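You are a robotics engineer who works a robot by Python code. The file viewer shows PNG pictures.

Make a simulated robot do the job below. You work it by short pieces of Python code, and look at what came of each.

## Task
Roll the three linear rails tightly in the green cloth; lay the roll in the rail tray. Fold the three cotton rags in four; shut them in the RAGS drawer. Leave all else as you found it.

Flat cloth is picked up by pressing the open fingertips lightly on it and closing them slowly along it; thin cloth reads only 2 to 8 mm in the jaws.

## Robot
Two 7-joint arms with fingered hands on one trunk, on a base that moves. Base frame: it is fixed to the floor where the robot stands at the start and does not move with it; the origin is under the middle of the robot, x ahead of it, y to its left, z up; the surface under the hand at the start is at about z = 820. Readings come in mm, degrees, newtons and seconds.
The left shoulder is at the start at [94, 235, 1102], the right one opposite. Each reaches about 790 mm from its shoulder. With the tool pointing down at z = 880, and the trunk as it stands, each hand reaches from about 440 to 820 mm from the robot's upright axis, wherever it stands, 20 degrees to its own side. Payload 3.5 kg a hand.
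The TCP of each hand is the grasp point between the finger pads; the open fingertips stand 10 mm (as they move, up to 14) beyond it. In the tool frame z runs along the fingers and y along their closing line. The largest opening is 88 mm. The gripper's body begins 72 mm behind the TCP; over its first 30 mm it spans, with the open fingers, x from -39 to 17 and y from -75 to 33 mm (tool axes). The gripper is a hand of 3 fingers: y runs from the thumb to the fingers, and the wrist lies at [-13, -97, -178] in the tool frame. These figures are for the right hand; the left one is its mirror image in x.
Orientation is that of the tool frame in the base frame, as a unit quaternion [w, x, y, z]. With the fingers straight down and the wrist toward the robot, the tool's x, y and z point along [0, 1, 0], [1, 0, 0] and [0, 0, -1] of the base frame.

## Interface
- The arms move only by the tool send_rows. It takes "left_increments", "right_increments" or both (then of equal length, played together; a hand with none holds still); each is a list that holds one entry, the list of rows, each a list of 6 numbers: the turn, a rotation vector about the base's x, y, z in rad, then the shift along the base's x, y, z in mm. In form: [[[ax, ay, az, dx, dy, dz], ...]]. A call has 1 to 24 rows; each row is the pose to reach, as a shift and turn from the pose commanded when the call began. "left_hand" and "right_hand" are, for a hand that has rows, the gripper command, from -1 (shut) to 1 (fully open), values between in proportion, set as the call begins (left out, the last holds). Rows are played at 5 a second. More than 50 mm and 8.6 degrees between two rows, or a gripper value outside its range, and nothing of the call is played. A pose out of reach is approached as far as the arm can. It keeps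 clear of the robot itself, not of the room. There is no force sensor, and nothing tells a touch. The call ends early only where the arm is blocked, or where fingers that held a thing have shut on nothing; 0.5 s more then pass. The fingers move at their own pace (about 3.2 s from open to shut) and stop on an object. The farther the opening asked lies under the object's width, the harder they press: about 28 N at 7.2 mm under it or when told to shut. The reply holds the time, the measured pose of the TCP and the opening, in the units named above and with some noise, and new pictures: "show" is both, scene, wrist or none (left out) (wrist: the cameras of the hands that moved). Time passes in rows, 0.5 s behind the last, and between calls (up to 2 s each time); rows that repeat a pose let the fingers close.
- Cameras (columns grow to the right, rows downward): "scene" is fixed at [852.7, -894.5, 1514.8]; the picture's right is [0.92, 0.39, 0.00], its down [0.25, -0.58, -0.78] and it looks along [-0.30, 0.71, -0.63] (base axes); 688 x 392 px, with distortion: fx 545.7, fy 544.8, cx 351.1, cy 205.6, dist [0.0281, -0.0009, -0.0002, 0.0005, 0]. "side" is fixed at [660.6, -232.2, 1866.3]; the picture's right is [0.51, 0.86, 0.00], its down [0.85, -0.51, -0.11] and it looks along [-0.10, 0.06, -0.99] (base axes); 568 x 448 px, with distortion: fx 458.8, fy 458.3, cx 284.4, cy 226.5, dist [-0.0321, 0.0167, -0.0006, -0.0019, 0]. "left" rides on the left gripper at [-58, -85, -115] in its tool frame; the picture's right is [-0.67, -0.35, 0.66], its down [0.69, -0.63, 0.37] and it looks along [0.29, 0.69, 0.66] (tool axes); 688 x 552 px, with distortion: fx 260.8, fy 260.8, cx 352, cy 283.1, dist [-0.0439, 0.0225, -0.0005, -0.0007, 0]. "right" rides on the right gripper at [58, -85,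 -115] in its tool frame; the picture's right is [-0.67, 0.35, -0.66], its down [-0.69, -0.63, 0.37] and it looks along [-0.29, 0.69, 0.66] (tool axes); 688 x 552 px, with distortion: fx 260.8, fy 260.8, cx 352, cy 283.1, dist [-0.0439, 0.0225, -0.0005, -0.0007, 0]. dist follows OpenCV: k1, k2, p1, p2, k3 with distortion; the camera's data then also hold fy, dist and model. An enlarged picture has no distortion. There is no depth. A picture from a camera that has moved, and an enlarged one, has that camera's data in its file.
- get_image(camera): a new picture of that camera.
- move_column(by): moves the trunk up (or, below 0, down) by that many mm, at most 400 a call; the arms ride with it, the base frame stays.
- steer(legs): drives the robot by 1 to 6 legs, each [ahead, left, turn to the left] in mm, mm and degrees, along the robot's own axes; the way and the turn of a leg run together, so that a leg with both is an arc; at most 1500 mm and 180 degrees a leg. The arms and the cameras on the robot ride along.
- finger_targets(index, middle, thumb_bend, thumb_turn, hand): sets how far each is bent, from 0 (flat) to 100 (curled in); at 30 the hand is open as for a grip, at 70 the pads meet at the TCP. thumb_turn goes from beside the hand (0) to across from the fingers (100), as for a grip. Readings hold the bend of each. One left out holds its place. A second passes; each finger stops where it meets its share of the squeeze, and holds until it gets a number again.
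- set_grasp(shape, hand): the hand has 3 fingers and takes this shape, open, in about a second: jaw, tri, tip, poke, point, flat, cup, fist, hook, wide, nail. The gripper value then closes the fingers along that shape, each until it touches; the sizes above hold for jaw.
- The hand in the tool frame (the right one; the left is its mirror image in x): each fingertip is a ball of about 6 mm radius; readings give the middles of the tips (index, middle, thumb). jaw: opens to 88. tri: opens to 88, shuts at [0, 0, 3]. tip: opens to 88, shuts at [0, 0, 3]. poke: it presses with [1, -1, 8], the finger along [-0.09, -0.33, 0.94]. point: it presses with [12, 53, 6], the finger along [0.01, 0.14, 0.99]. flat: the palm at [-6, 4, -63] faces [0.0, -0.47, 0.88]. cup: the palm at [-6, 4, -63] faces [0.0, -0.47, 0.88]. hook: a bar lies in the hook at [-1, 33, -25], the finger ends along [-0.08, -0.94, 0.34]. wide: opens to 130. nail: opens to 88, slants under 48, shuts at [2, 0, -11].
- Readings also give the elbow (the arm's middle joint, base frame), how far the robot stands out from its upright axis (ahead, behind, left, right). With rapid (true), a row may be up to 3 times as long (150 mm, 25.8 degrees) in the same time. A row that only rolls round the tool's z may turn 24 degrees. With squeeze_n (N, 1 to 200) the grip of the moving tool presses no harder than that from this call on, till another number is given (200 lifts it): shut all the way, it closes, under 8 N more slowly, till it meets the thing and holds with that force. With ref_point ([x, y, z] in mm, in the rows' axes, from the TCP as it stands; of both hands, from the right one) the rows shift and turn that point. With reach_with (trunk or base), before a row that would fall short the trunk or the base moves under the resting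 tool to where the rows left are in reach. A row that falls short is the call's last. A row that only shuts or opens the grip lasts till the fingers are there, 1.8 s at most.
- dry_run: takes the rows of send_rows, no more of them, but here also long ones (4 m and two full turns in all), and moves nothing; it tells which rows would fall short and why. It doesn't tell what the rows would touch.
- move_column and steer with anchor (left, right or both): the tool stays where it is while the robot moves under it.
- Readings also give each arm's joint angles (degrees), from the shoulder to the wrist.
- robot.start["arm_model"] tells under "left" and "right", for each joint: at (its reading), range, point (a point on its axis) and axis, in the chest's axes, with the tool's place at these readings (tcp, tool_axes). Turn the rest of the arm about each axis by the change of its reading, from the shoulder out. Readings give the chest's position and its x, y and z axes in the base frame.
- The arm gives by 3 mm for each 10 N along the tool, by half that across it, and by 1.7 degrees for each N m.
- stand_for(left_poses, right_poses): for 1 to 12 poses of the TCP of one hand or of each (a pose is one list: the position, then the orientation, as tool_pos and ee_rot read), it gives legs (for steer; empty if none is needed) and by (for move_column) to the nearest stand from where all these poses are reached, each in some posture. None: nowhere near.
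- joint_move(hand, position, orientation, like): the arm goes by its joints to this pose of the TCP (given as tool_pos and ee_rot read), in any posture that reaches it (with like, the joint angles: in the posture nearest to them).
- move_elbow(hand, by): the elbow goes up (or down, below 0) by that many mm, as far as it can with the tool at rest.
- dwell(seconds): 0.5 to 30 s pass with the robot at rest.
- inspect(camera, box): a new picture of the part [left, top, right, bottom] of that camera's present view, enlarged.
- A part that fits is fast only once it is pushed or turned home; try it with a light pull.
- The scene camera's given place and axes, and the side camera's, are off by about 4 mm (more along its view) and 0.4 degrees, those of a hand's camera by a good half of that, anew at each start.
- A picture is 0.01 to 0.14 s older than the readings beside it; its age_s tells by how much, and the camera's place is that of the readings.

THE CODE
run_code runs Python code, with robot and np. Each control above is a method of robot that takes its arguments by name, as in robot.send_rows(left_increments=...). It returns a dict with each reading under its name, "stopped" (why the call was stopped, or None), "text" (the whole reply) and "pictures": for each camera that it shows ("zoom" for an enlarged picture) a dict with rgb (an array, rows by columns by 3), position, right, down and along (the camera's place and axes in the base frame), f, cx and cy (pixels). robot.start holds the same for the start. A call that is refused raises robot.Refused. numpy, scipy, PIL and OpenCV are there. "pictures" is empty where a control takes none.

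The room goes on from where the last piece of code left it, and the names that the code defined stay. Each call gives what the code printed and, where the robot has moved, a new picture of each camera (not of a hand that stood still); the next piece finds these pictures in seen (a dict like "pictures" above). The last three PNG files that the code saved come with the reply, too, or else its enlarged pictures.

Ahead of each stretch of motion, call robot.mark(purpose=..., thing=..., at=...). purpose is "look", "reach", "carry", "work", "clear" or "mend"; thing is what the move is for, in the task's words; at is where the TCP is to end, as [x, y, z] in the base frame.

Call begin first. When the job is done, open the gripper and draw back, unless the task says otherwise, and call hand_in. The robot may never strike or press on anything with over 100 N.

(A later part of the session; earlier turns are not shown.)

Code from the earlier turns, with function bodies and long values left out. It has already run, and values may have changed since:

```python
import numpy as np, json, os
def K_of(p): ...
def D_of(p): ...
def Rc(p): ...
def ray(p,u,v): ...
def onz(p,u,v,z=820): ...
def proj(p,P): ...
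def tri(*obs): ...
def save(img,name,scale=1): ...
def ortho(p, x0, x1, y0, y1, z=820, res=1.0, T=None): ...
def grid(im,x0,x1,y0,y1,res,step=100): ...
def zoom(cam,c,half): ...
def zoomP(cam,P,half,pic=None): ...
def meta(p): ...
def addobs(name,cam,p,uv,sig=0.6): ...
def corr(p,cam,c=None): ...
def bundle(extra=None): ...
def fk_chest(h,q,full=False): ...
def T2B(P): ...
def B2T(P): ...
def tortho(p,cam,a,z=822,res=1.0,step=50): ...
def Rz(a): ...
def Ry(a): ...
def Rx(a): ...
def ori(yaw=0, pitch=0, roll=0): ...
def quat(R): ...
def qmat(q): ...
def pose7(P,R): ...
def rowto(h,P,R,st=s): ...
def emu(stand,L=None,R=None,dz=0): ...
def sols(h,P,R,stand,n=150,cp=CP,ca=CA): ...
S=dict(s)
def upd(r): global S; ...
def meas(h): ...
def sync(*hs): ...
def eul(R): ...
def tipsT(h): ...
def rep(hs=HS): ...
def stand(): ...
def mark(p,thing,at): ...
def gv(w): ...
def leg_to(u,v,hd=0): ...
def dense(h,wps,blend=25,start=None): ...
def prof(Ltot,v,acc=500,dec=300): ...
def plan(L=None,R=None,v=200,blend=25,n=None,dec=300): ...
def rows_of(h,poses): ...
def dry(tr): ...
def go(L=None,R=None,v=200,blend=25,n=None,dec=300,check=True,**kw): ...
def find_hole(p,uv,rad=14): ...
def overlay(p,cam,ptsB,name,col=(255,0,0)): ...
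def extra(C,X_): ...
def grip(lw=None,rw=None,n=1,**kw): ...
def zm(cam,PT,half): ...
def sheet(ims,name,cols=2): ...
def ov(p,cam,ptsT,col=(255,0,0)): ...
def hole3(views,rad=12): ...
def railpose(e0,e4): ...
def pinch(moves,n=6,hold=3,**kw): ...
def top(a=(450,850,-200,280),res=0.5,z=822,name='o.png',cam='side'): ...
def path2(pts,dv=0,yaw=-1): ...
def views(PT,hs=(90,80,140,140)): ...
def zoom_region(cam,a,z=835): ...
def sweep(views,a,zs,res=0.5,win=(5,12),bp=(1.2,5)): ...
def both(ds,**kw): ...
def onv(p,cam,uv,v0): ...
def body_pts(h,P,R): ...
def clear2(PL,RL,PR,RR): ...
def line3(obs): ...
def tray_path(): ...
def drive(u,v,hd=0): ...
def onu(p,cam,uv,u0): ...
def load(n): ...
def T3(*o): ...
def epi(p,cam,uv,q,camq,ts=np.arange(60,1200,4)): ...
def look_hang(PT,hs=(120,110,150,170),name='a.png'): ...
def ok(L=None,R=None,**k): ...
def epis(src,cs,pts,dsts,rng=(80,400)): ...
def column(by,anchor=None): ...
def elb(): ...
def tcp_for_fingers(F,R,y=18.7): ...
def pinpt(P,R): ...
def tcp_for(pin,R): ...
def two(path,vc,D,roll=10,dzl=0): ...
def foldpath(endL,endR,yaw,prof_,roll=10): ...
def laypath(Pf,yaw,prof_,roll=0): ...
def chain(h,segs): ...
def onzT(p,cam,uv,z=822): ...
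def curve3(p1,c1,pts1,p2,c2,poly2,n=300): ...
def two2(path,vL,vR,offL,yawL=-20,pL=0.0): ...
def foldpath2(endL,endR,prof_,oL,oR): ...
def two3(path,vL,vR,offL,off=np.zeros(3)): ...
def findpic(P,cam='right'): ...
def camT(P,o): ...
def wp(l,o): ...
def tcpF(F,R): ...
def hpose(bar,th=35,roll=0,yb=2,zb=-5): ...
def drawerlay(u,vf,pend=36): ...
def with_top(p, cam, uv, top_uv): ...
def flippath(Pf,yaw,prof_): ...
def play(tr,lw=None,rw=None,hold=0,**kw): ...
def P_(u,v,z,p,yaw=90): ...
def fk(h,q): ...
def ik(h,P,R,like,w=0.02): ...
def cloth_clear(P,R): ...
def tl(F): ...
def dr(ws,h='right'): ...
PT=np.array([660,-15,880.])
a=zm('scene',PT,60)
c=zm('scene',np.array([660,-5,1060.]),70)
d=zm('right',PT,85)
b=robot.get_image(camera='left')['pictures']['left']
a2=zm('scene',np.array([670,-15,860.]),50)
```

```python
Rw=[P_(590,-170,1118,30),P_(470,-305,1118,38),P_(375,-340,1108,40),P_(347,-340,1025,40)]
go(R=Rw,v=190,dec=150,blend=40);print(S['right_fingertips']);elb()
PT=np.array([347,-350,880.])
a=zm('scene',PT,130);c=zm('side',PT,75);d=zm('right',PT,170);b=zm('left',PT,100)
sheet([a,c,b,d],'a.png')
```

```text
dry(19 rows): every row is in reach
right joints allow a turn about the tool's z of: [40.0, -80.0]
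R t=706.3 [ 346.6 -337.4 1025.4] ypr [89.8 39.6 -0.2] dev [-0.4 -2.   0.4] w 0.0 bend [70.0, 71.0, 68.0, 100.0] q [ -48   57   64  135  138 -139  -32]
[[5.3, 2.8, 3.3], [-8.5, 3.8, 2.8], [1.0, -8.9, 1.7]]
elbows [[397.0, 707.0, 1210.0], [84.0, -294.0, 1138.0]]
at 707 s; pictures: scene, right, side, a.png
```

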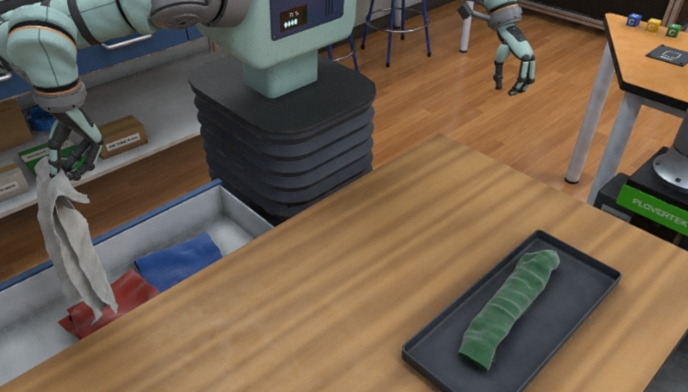

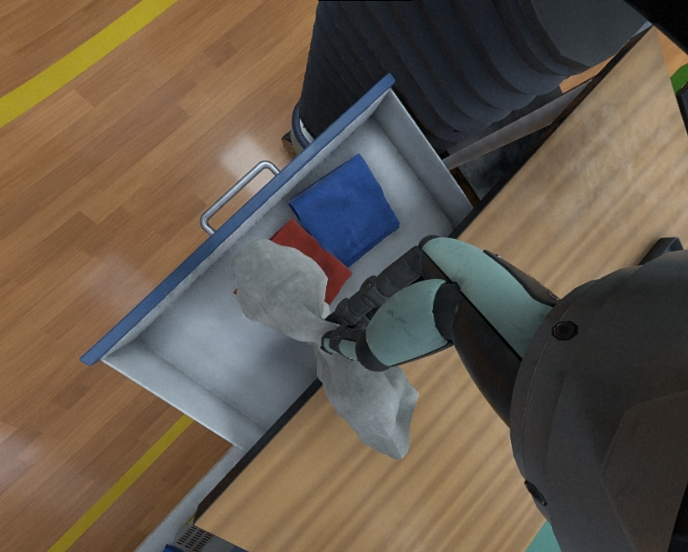

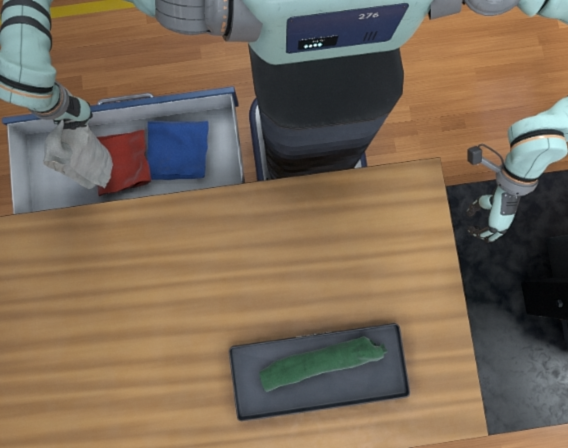

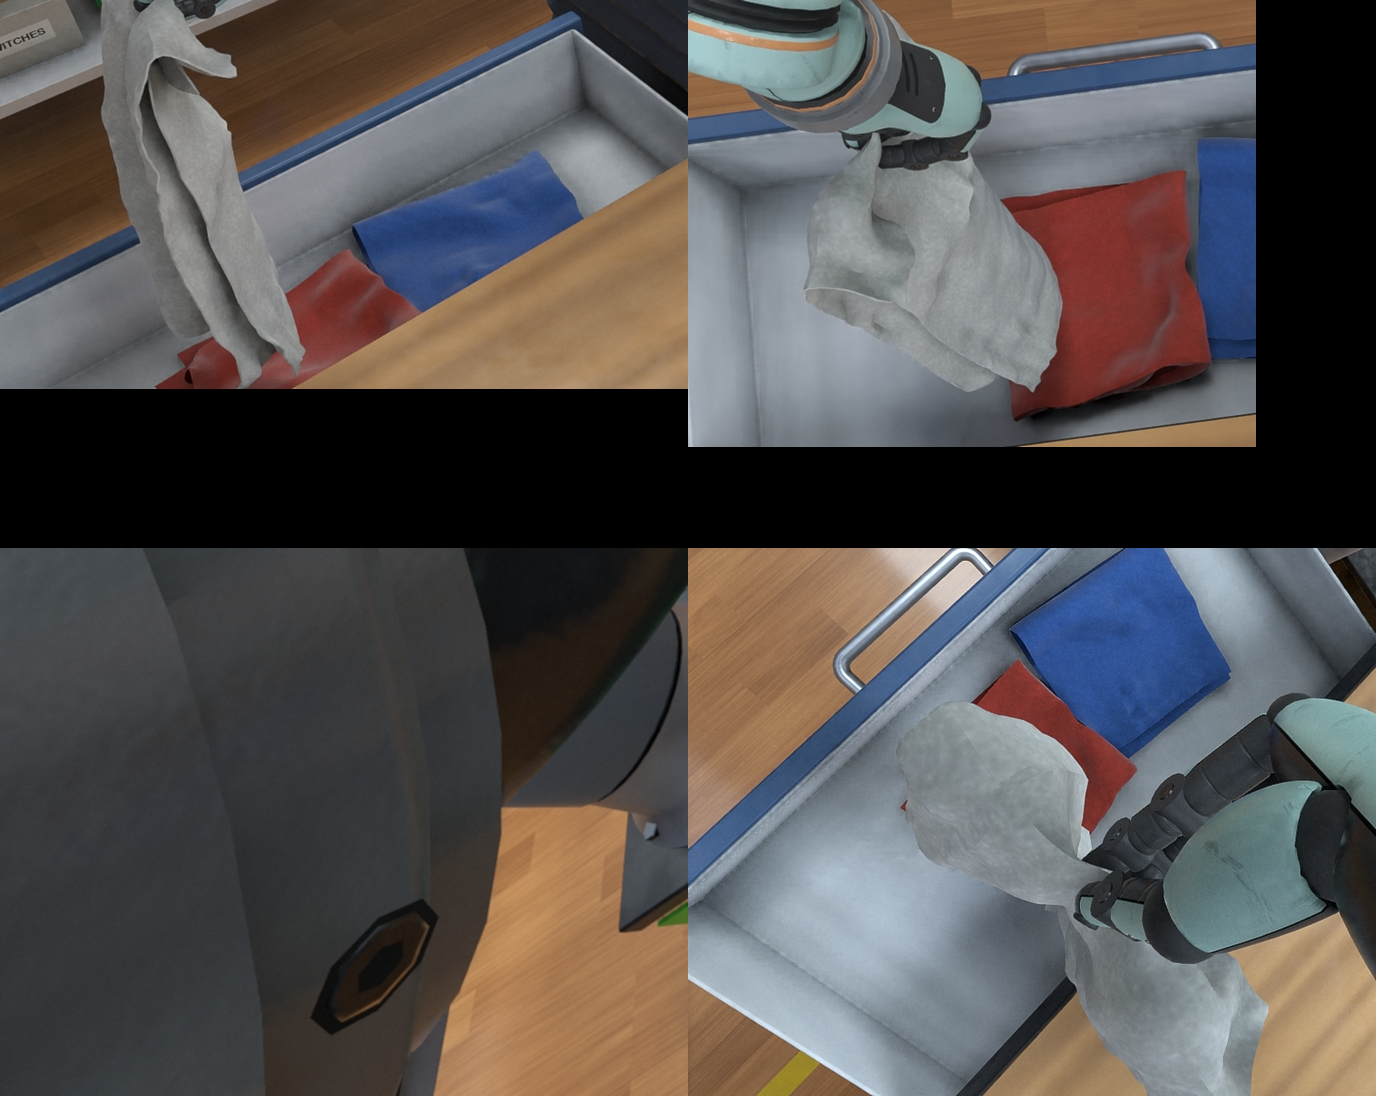

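```python
PT=np.array([370,-360,780.])
a=zm('scene',PT,60);c=zm('side',PT+np.array([0,0,40]),45);d=zm('right',PT,90);e=zm('scene',np.array([360,-340,900.]),110)
sheet([a,c,e,d],'a.png');print(S['right_fingertips'])
```

```text
[[5.3, 2.8, 3.3], [-8.5, 3.8, 2.8], [1.0, -8.9, 1.7]]
at 708 s; pictures: a.png
```

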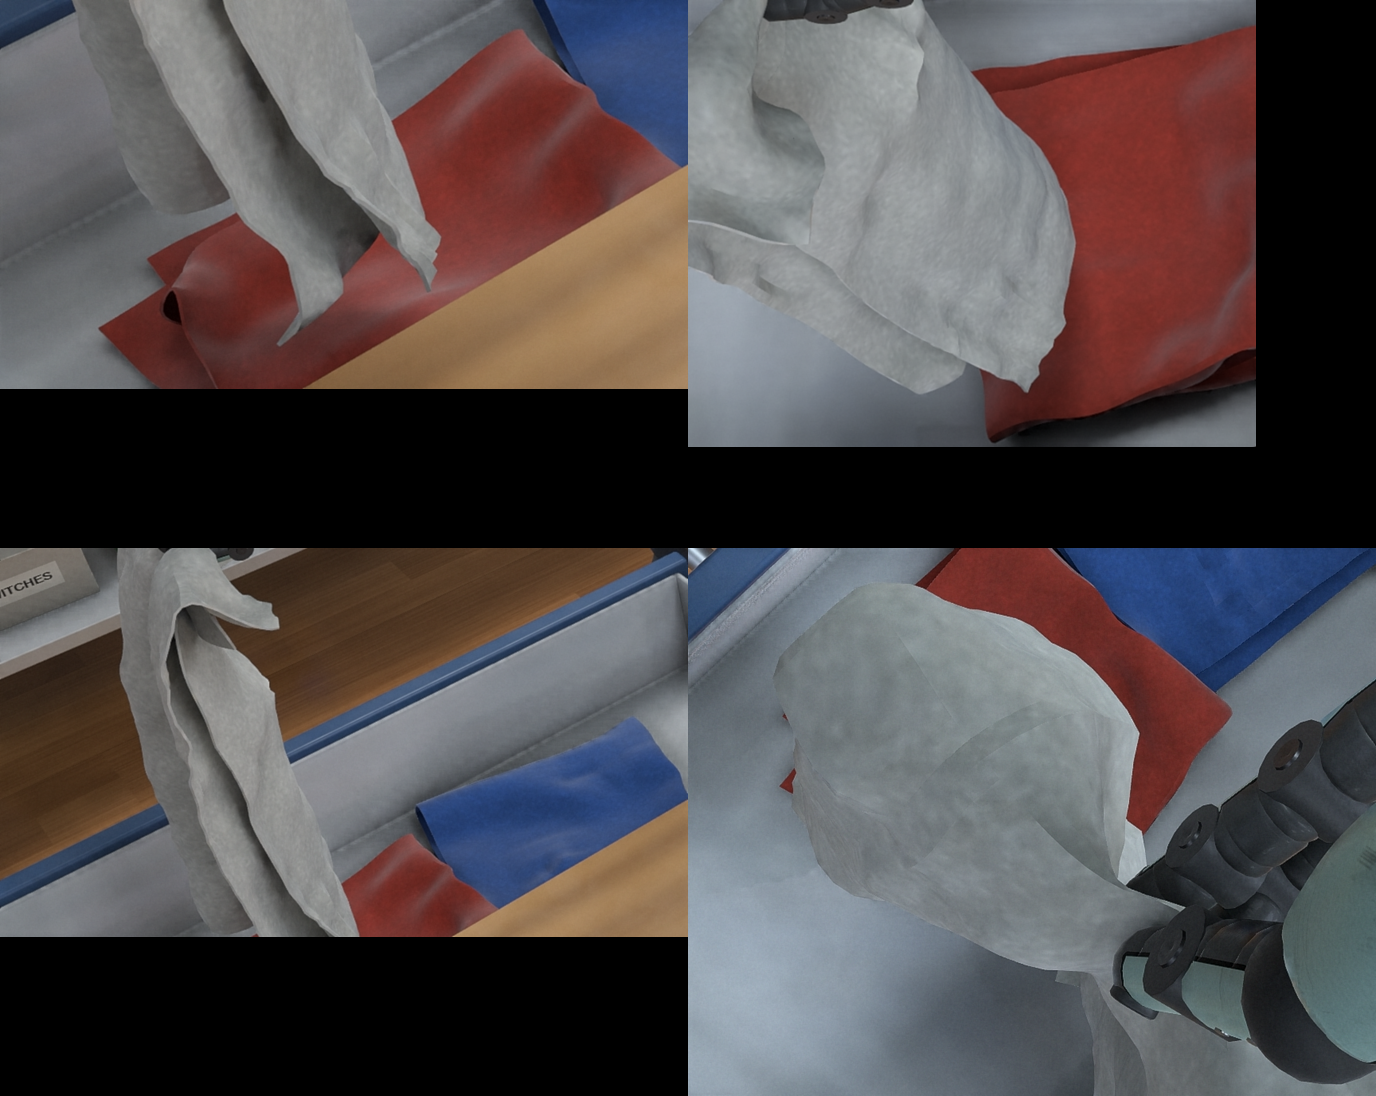

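```python
print('finger-side corner',T3((a,'scene',(430,292)),(c,'side',(339,392))))
print('thumb-side corner',T3((a,'scene',(277,344)),(d,'right',(369,433))), T3((a,'scene',(277,344)),(c,'side',(232,394))))
curve3(a,'scene',[(140,190),(160,211),(190,213),(228,200)],d,'right',[(95,170),(105,215),(105,260),(128,315),(165,347),(200,352),(260,385)])
print('edge finger-side');curve3(a,'scene',[(385,232),(345,190),(290,125),(255,60),(222,5)],c,'side',[(339,392),(300,372),(255,350),(205,320),(175,295),(150,270),(125,248),(122,215),(135,165),(120,125)])
print('edge thumb-side');curve3(a,'scene',[(300,312),(285,262),(245,222),(195,135),(150,50)],c,'side',[(232,394),(200,375),(150,345),(90,308),(50,285),(0,268)])
for v0,z0 in((-350,990),):
    ws=[P_(345,v0,z0,40),P_(345,-430,958,40),P_(345,-505,908,38),P_(345,-570,852,36),P_(345,-612,812,36),P_(345,-560,808,32),P_(345,-510,775,26),P_(345,-488,730,22)]
    print(dr(ws))
```

```text
finger-side corner (array([ 427.3, -358.9,  784.8]), array([0.2, 0.2]))
thumb-side corner (array([ 419.8, -400.1,  789.9]), array([0.2, 0.2])) (array([ 422.7, -399.2,  791.1]), array([1.9, 1.9]))
   (140, 190) [248. 378.] [ 362.8 -408.2  816.3] 0.0
   (160, 211) [260. 385.] [ 369.  -407.5  811.2] 0.9
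   (190, 213) [260. 385.] [ 370.6 -404.6  807.8] 4.6
   (228, 200) [260. 385.] [ 371.8 -399.3  808.2] 9.9
edge finger-side
   (385, 232) [299. 371.] [ 424.3 -363.1  812.5] 0.0
   (345, 190) [264. 354.] [ 421.1 -367.9  832. ] 0.0
   (290, 125) [215. 326.] [ 415.8 -373.4  859.4] 0.1
   (255, 60) [182. 301.] [ 412.  -374.2  883.4] 0.0
   (222, 5) [154. 274.] [ 406.4 -375.3  901.7] 0.0
edge thumb-side
   (300, 312) [231. 394.] [ 427.1 -392.4  804. ] 0.0
   (285, 262) [213. 383.] [ 427.2 -390.5  824.5] 0.0
   (245, 222) [180. 363.] [ 422.6 -394.9  841.3] 0.0
   (195, 135) [132. 334.] [ 418.9 -396.4  875.4] 0.0
   (150, 50) [ 86. 305.] [ 415.9 -397.2  907. ] 0.0
every row is in reach
at 708 s; pictures: scene, side
```

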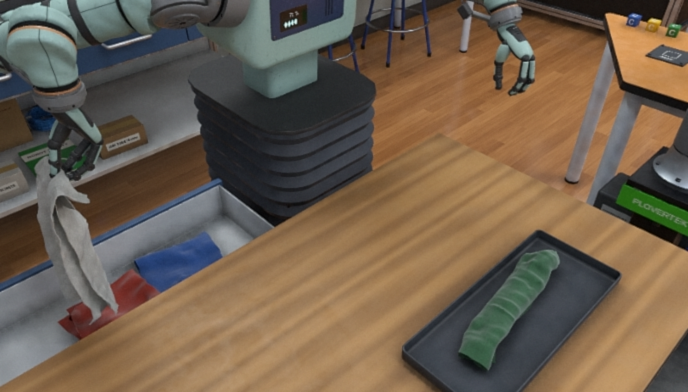

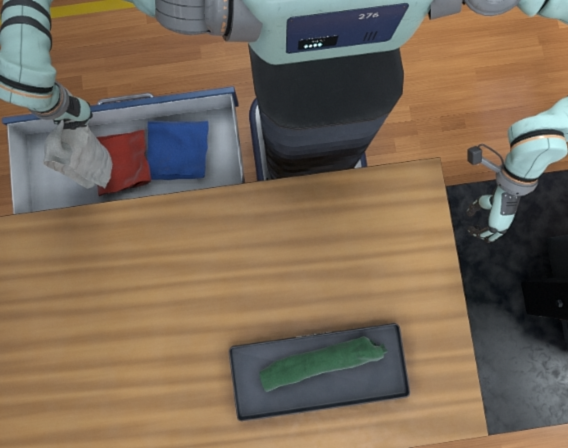

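```python
for z in(765,775,785): print(onzT(a,'scene',(178,214),z))
start=P_(330,-272,983,38)
sw=[P_(331,-312,976,38),P_(333,-402,945,35),P_(336,-495,893,31),P_(339,-545,842,28),P_(340,-565,816,26)]
for pe in(12,5,0,-8):
    print(pe,dr([start]+sw+[P_(340,-535,800,22),P_(340,-500,765,14),P_(340,-490,722,pe),P_(340,-468,722,pe),P_(340,-450,830,pe)]))
```

```text
[ 324.224 -397.595  765.   ]
[ 335.035 -398.84   775.   ]
[ 345.846 -400.085  785.   ]
12 right hand would fall short: row 1 (row 1: joint 1, 4 at its end (1 is at the shoulder); short by 22.0 mm and 0.0 degrees; another posture of the arm reaches the last pose; with reach_with the robot looks for a place from which the rows are in reach)
5 right hand would fall short: row 1, 9 (row 1: joint 1, 4 at its end (1 is at the shoulder); short by 22.0 mm and 0.0 degrees; another posture of the arm reaches the last pose; with reach_with the robot looks for a place from which the rows are in reach)
0 right hand would fall short: row 1, 9, 10 (row 1: joint 1, 4 at its end (1 is at the shoulder); short by 22.0 mm and 0.0 degrees; another posture of the arm reaches the last pose; with reach_with the robot looks for a place from which the rows are in reach)
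-8 right hand would fall short: row 1, 9, 10, 11 (row 1: joint 1, 4 at its end (1 is at the shoulder); short by 22.0 mm and 0.0 degrees; another posture of the arm reaches the last pose; with reach_with the robot looks for a place from which the rows are in reach)
at 708 s; pictures: scene, side
```

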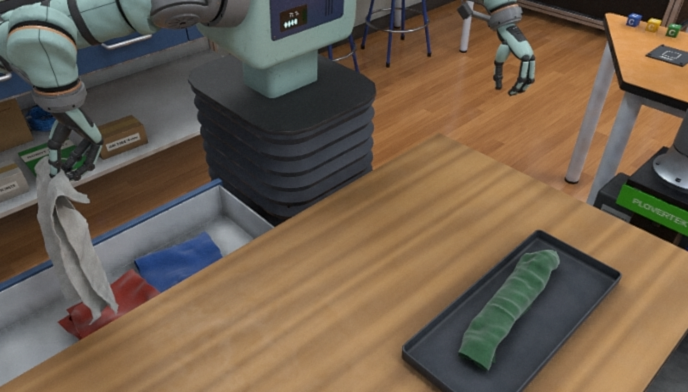

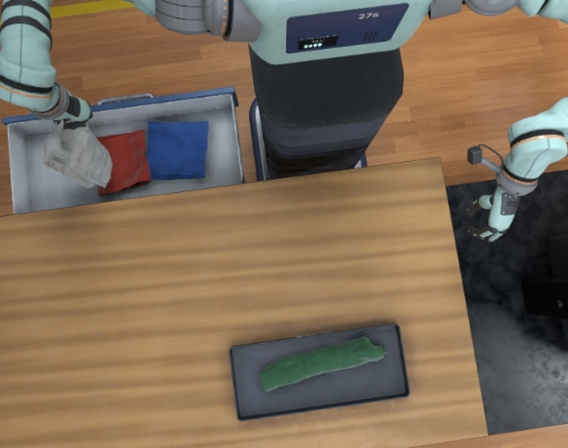

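```python
c0=list(S['chest position']);print(S['trunk travel left (down, up)'],c0)
rng=np.random.default_rng(0)
def best(w,likes):
    r=[ik('right',*w,np.array(l,float)) for l in likes];k=int(np.argmin([x[1] for x in r]));return np.round(r[k][0]),round(r[k][1],1)
likes=[S['right_joint angles'],[-9,87,-44,53,160,-74,-133],[-20,60,20,40,130,-100,-100],[-30,50,60,40,100,-110,-90],[20,70,-20,30,150,-70,-120]]
for dz in(0,-42,-80,-120):
    S['chest position']=[c0[0],c0[1],c0[2]+dz];print('dz',dz)
    for w in[P_(330,-280,985,22),P_(340,-565,816,22),P_(340,-490,722,0),P_(340,-468,722,0)]:
        print('   ',np.round(w[0]),*best(w,likes))
S['chest position']=c0
for p in(18,24):
    print(p,dr([P_(330,-275,985,p),P_(331,-315,978,p),P_(333,-405,947,p+1),P_(336,-497,895,24),P_(339,-547,843,24),P_(340,-567,817,24)]))
```

```text
[-276.0, 179.0] [275.3, 91.8, 1200.9]
dz 0
    [ 330. -276.  986.] [ -47.   51.   58.  136.  145. -134.  -35.] 0.0
    [ 340. -561.  817.] [  -8.   82.  -26.   37.  152.  -89. -128.] 0.0
    [ 340. -486.  725.] [  12.   56.   67.   11.   62. -123. -127.] 20.5
    [ 340. -464.  725.] [  11.   55.   55.   11.   77. -125. -124.] 7.2
dz -42
    [ 330. -276.  986.] [ -52.   56.   67.  136.  154. -133.  -33.] 0.0
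    [ 340. -561.  817.] [ -18.   73.   20.   45.  126. -110. -111.] 0.0
    [ 340. -486.  725.] [  12.   60.   57.   11.   80. -133. -119.] 7.2
    [ 340. -464.  725.] [  -2.   72.  -26.   31.  162. -111. -121.] 0.0
dz -80
    [ 330. -276.  986.] [ -57.   60.   76.  134.  162. -133.  -31.] 0.0
    [ 340. -561.  817.] [ -25.   77.   24.   50.  132. -113. -106.] 0.0
    [ 340. -486.  725.] [   4.   59.   46.   25.  112. -150.  -98.] 0.0
    [ 340. -464.  725.] [ -13.   78.  -18.   43.  164. -110. -116.] 0.0
dz -120
    [ 330. -276.  986.] [ -66.   63.   85.  133.  164. -128.  -35.] 9.2
    [ 340. -561.  817.] [ -31.   80.   30.   53.  137. -117. -102.] 0.0
    [ 340. -486.  725.] [ -12.   78.   -9.   39.  164. -122. -109.] 0.0
    [ 340. -464.  725.] [ -22.   71.   15.   51.  152. -126.  -98.] 0.0
18 every row is in reach
24 every row is in reach
at 708 s; pictures: scene, side
```

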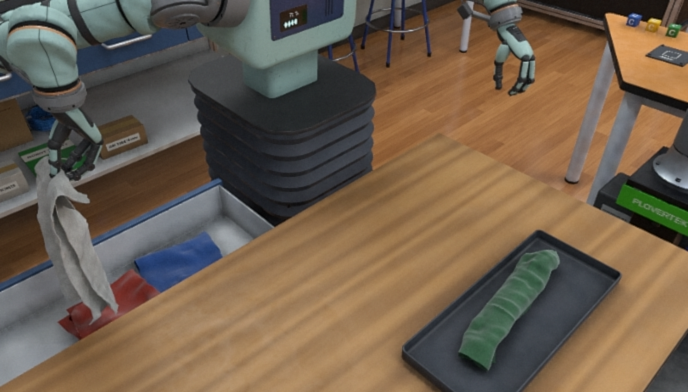

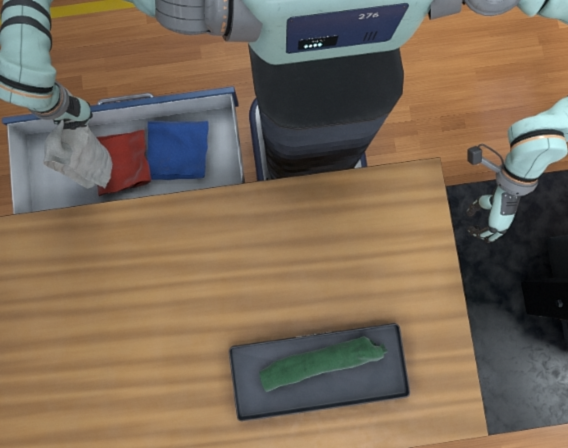

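```python
go(R=[P_(331,-278,987,23)],v=100,n=8,dec=150);print(S['right_fingertips']);elb()
PT=np.array([370,-310,760.])
a=zm('scene',PT,60);c=zm('side',PT+np.array([0,0,40]),45);d=zm('right',PT,90);e=zm('scene',np.array([350,-290,870.]),120)
sheet([a,c,e,d],'a.png')
```

```text
dry(8 rows): every row is in reach
right joints allow a turn about the tool's z of: [40.0, -100.0]
R t=709.6 [ 330.3 -275.7  988.7] ypr [89.9 22.6 -0.1] dev [-0.7 -2.1  0.3] w 0.0 bend [70.0, 71.0, 68.0, 100.0] q [ -49   51   59  137  145 -133  -36]
[[5.3, 2.8, 3.3], [-8.5, 3.8, 2.8], [1.0, -8.9, 1.7]]
elbows [[397.0, 707.0, 1210.0], [65.0, -274.0, 1117.0]]
at 710 s; pictures: scene, right, side, a.png
```

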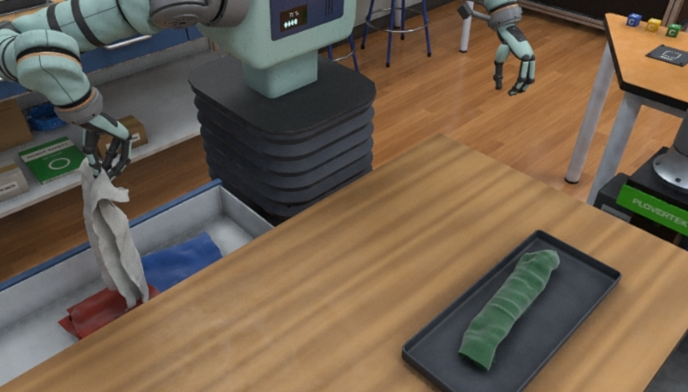

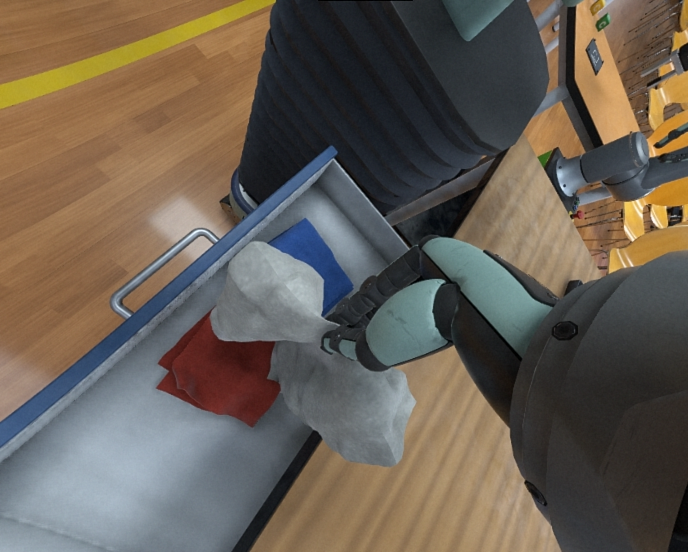

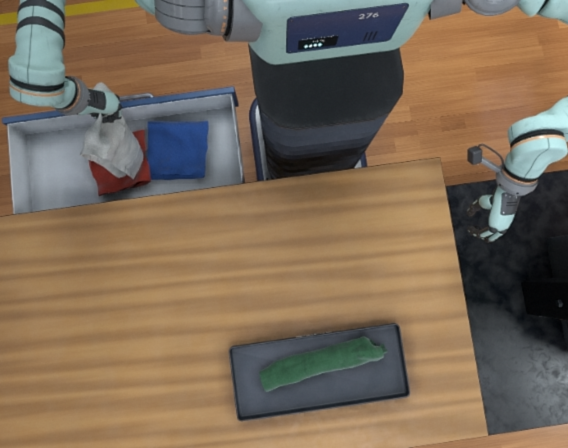

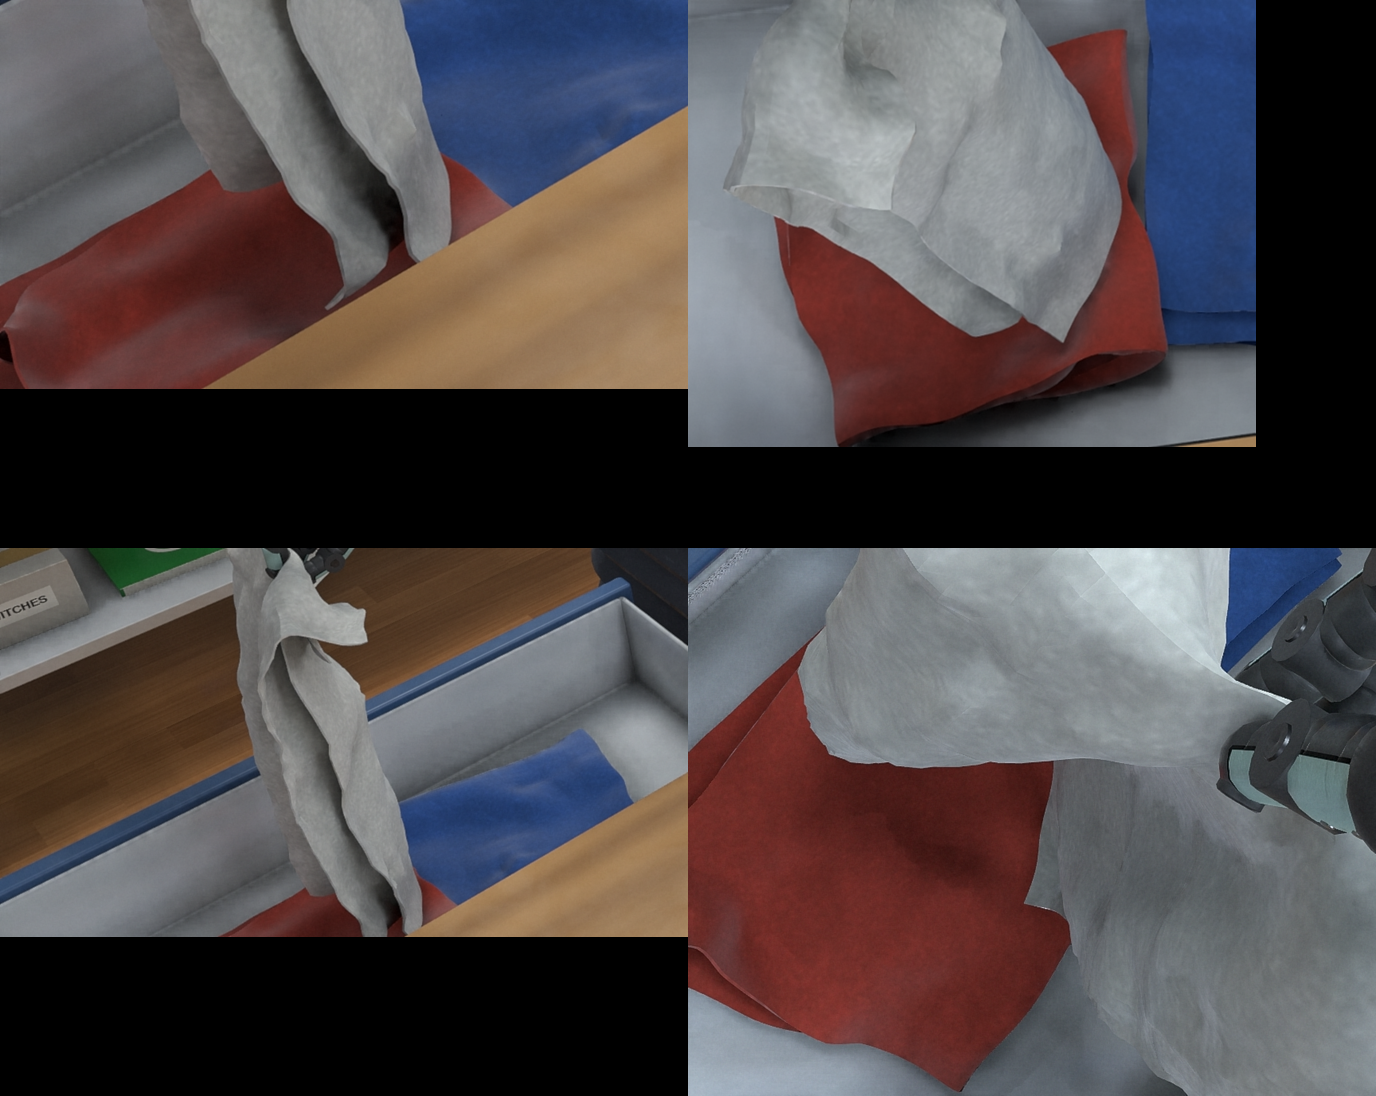

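```python
print('thumb-side corner',T3((a,'scene',(326,308)),(d,'right',(337,356))))
print('finger-side corner (side only)',[np.round(onzT(c,'side',(374,342),z)) for z in(735,745)])
sw=[P_(332,-318,980,23),P_(334,-408,948,24),P_(337,-498,895,24),P_(339,-547,843,24),P_(340,-566,817,24),P_(340,-566,817,24)]
print(dr(sw))
```

```text
thumb-side corner (array([ 392.7, -333.9,  743.7]), array([1.5, 1.5]))
finger-side corner (side only) [array([ 402., -301.,  735.]), array([ 405., -298.,  745.])]
every row is in reach
at 711 s; pictures: scene, side
```

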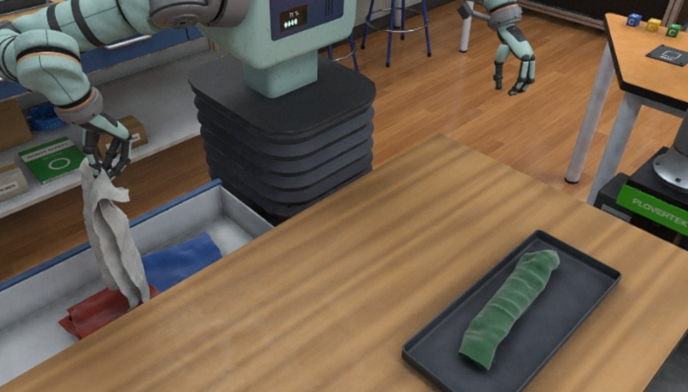

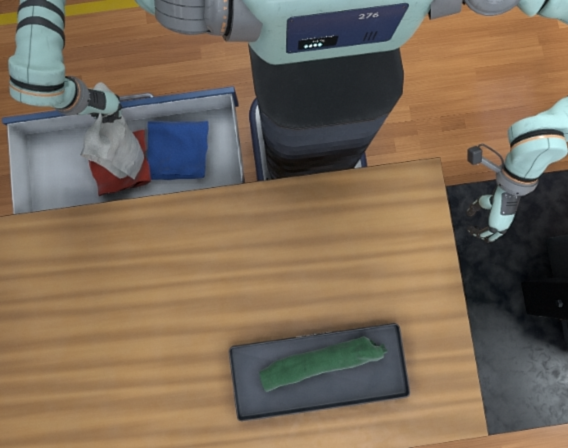

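```python
mark('work','grey rag',[340,-566,817])
sw=[P_(332,-318,975,23),P_(334,-408,941,24),P_(337,-496,890,24),P_(339,-545,841,24),P_(340,-564,817,24),P_(340,-564,817,24)]
assert 'every row' in dr(sw)
play({'right':sw},rapid=True);print(S['right_fingertips']);elb()
PT=np.array([345,-490,730.])
a=zm('scene',PT+np.array([0,0,40]),90);c=zm('side',PT,70);d=robot.get_image(camera='right')['pictures']['right'];e=zm('right',np.array([345,-450,705.]),170)
sheet([a,c,d,e],'a.png')
im=top((200,500,-640,-200),0.6,z=705,name='t.png')
```

```text
right joints allow a turn about the tool's z of: [220.0, -360.0]
R t=712.2 [ 339.3 -561.7  818.3] ypr [90.  23.2 -0.1] dev [-0.7 -2.1 -0. ] w 0.0 bend [70.0, 71.0, 68.0, 100.0] q [  -4   57   49   42   91 -125 -111]
[[5.3, 2.8, 3.3], [-8.5, 3.8, 2.8], [1.0, -8.9, 1.7]]
elbows [[397.0, 707.0, 1211.0], [247.0, -314.0, 1054.0]]
at 712 s; pictures: scene, right, side, a.png, t.png
```

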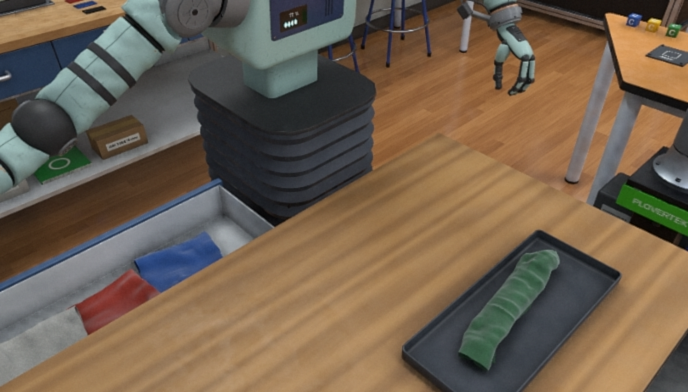

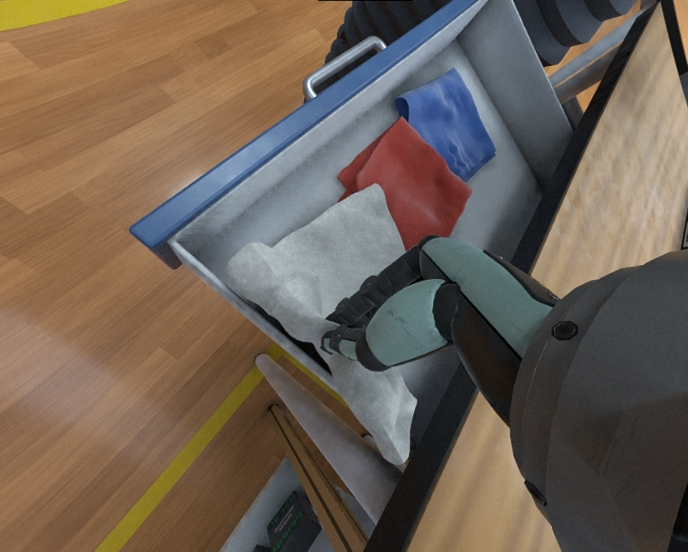

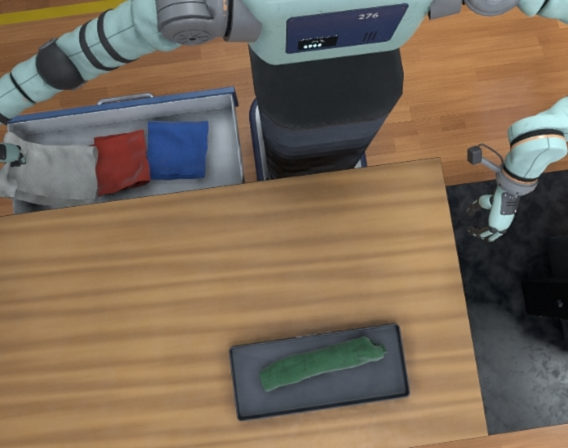

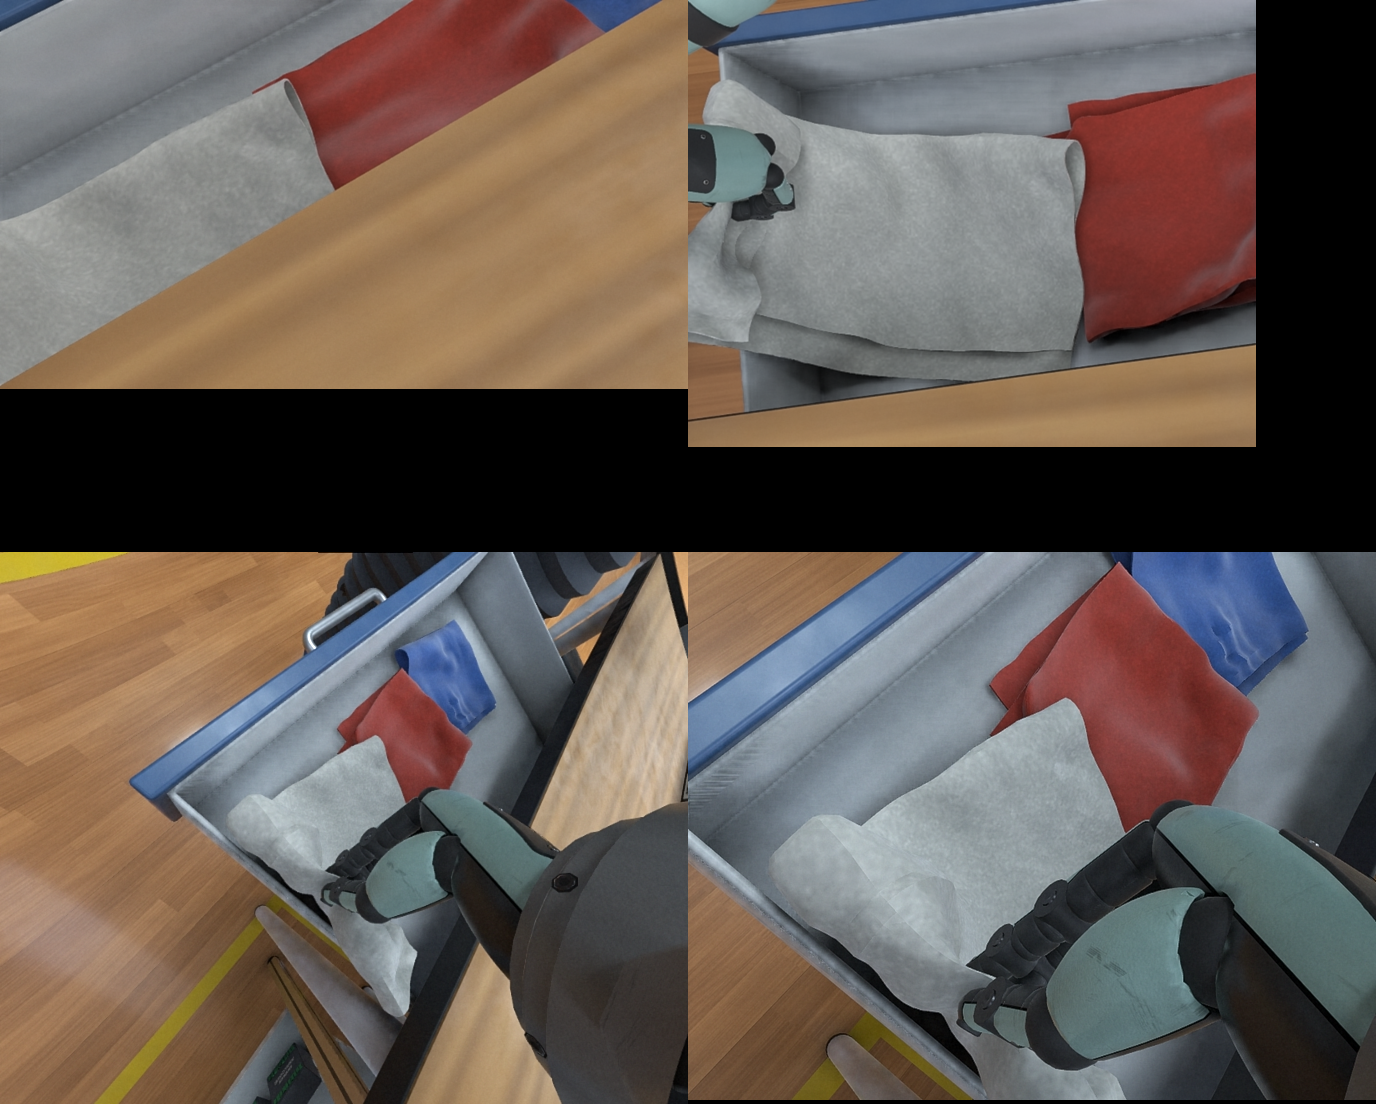

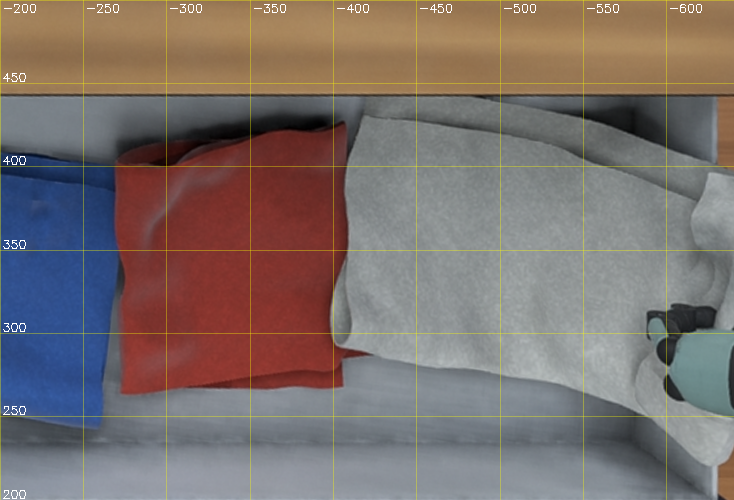

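```python
print(T3((a,'scene',(287,79)),(c,'side',(387,140)),(e,'right',(385,147))))
r=upd(robot.move_column(by=-95,anchor='right'))
print('\n'.join(l for l in r['text'].split('\n') if not l.startswith(('left_','right_'))))
sync('left');rep();elb();print(S['right_fingertips'])
fold=[P_(344,-545,800,20,88),P_(352,-515,792,12,85),P_(361,-480,776,4,82),P_(366,-455,755,0,81),P_(364,-460,730,0,81),P_(364,-460,720,0,81)]
print(dr(fold))
```

```text
(array([ 305.2, -392.2,  734.6]), array([1. , 2.2, 1.7]))
clock: 714.2
trunk travel left (down, up): [-181.0, 274.0]
robot x, y, heading: [275.9, 90.1, -22.9]
stands out: [470.0, 250.0, 580.0, 820.0]
chest position: [306.2, 78.0, 1102.5]
chest axes: [[0.9029, -0.3823, -0.1965], [0.3901, 0.9208, 0.001], [0.1805, -0.0776, 0.9805]]
L t=714.2 [639.6 409.7 916.2] ypr [ -0.    0.1 -11.8] dev [0. 0. 0.] w 19.2 bend [62.0, 62.0, 61.0, 100.0] q [ 52  90 -42 144  76 -76 103]
R t=714.2 [ 339.3 -562.5  818.8] ypr [89.8 23.4 -0.1] dev [-0.7 -2.9  0.5] w 0.0 bend [70.0, 71.0, 68.0, 100.0] q [ -17   62   57   58  120 -143  -90]
elbows [[410.0, 714.0, 1114.0], [221.0, -325.0, 993.0]]
[[5.3, 2.8, 3.3], [-8.5, 3.8, 2.8], [1.0, -8.9, 1.7]]
every row is in reach
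at 714 s; pictures: scene, left, side
```

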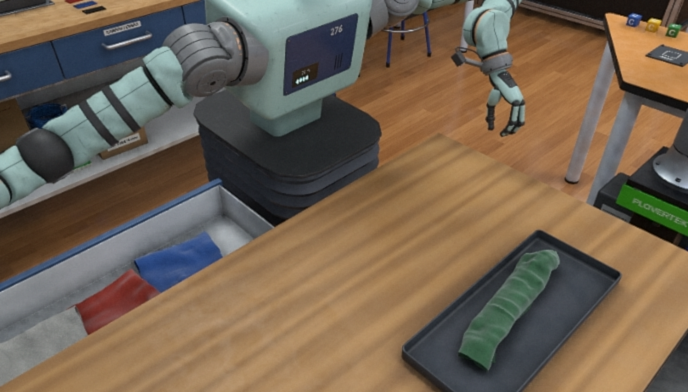

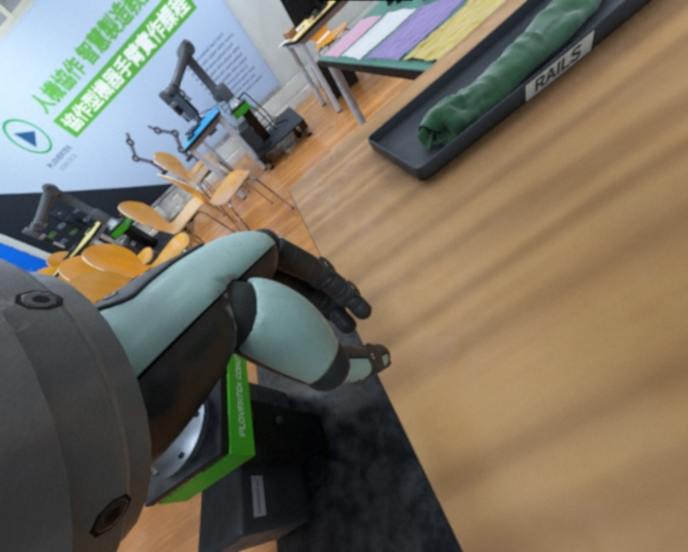

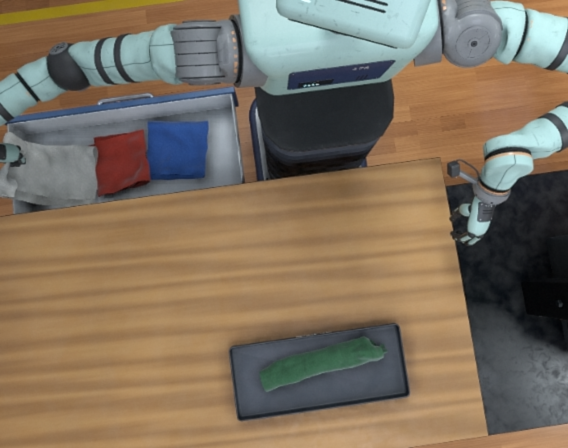

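```python
mark('work','grey rag',[364,-460,722])
go(R=fold[:4],v=90,dec=200,blend=15);print(S['right_fingertips']);elb()
PT=np.array([355,-480,730.])
a=zm('scene',PT+np.array([0,20,20]),80);c=zm('side',PT,60);d=robot.get_image(camera='right')['pictures']['right'];e=zm('right',np.array([355,-470,720.]),200)
sheet([a,c,d,e],'a.png')
im=top((200,500,-640,-200),0.6,z=715,name='t.png')
```

```text
dry(10 rows): every row is in reach
right joints allow a turn about the tool's z of: [310.0, -130.0]
R t=716.6 [ 366.3 -454.   758. ] ypr [80.9 -0.6 -0.1] dev [-0.3 -2.5  0. ] w 0.0 bend [70.0, 71.0, 68.0, 100.0] q [ -21   60   40   61  148 -139  -76]
[[5.3, 2.8, 3.3], [-9.8, 2.6, 3.9], [1.0, -8.9, 1.7]]
elbows [[410.0, 714.0, 1113.0], [205.0, -315.0, 981.0]]
at 717 s; pictures: scene, right, side, a.png, t.png
```

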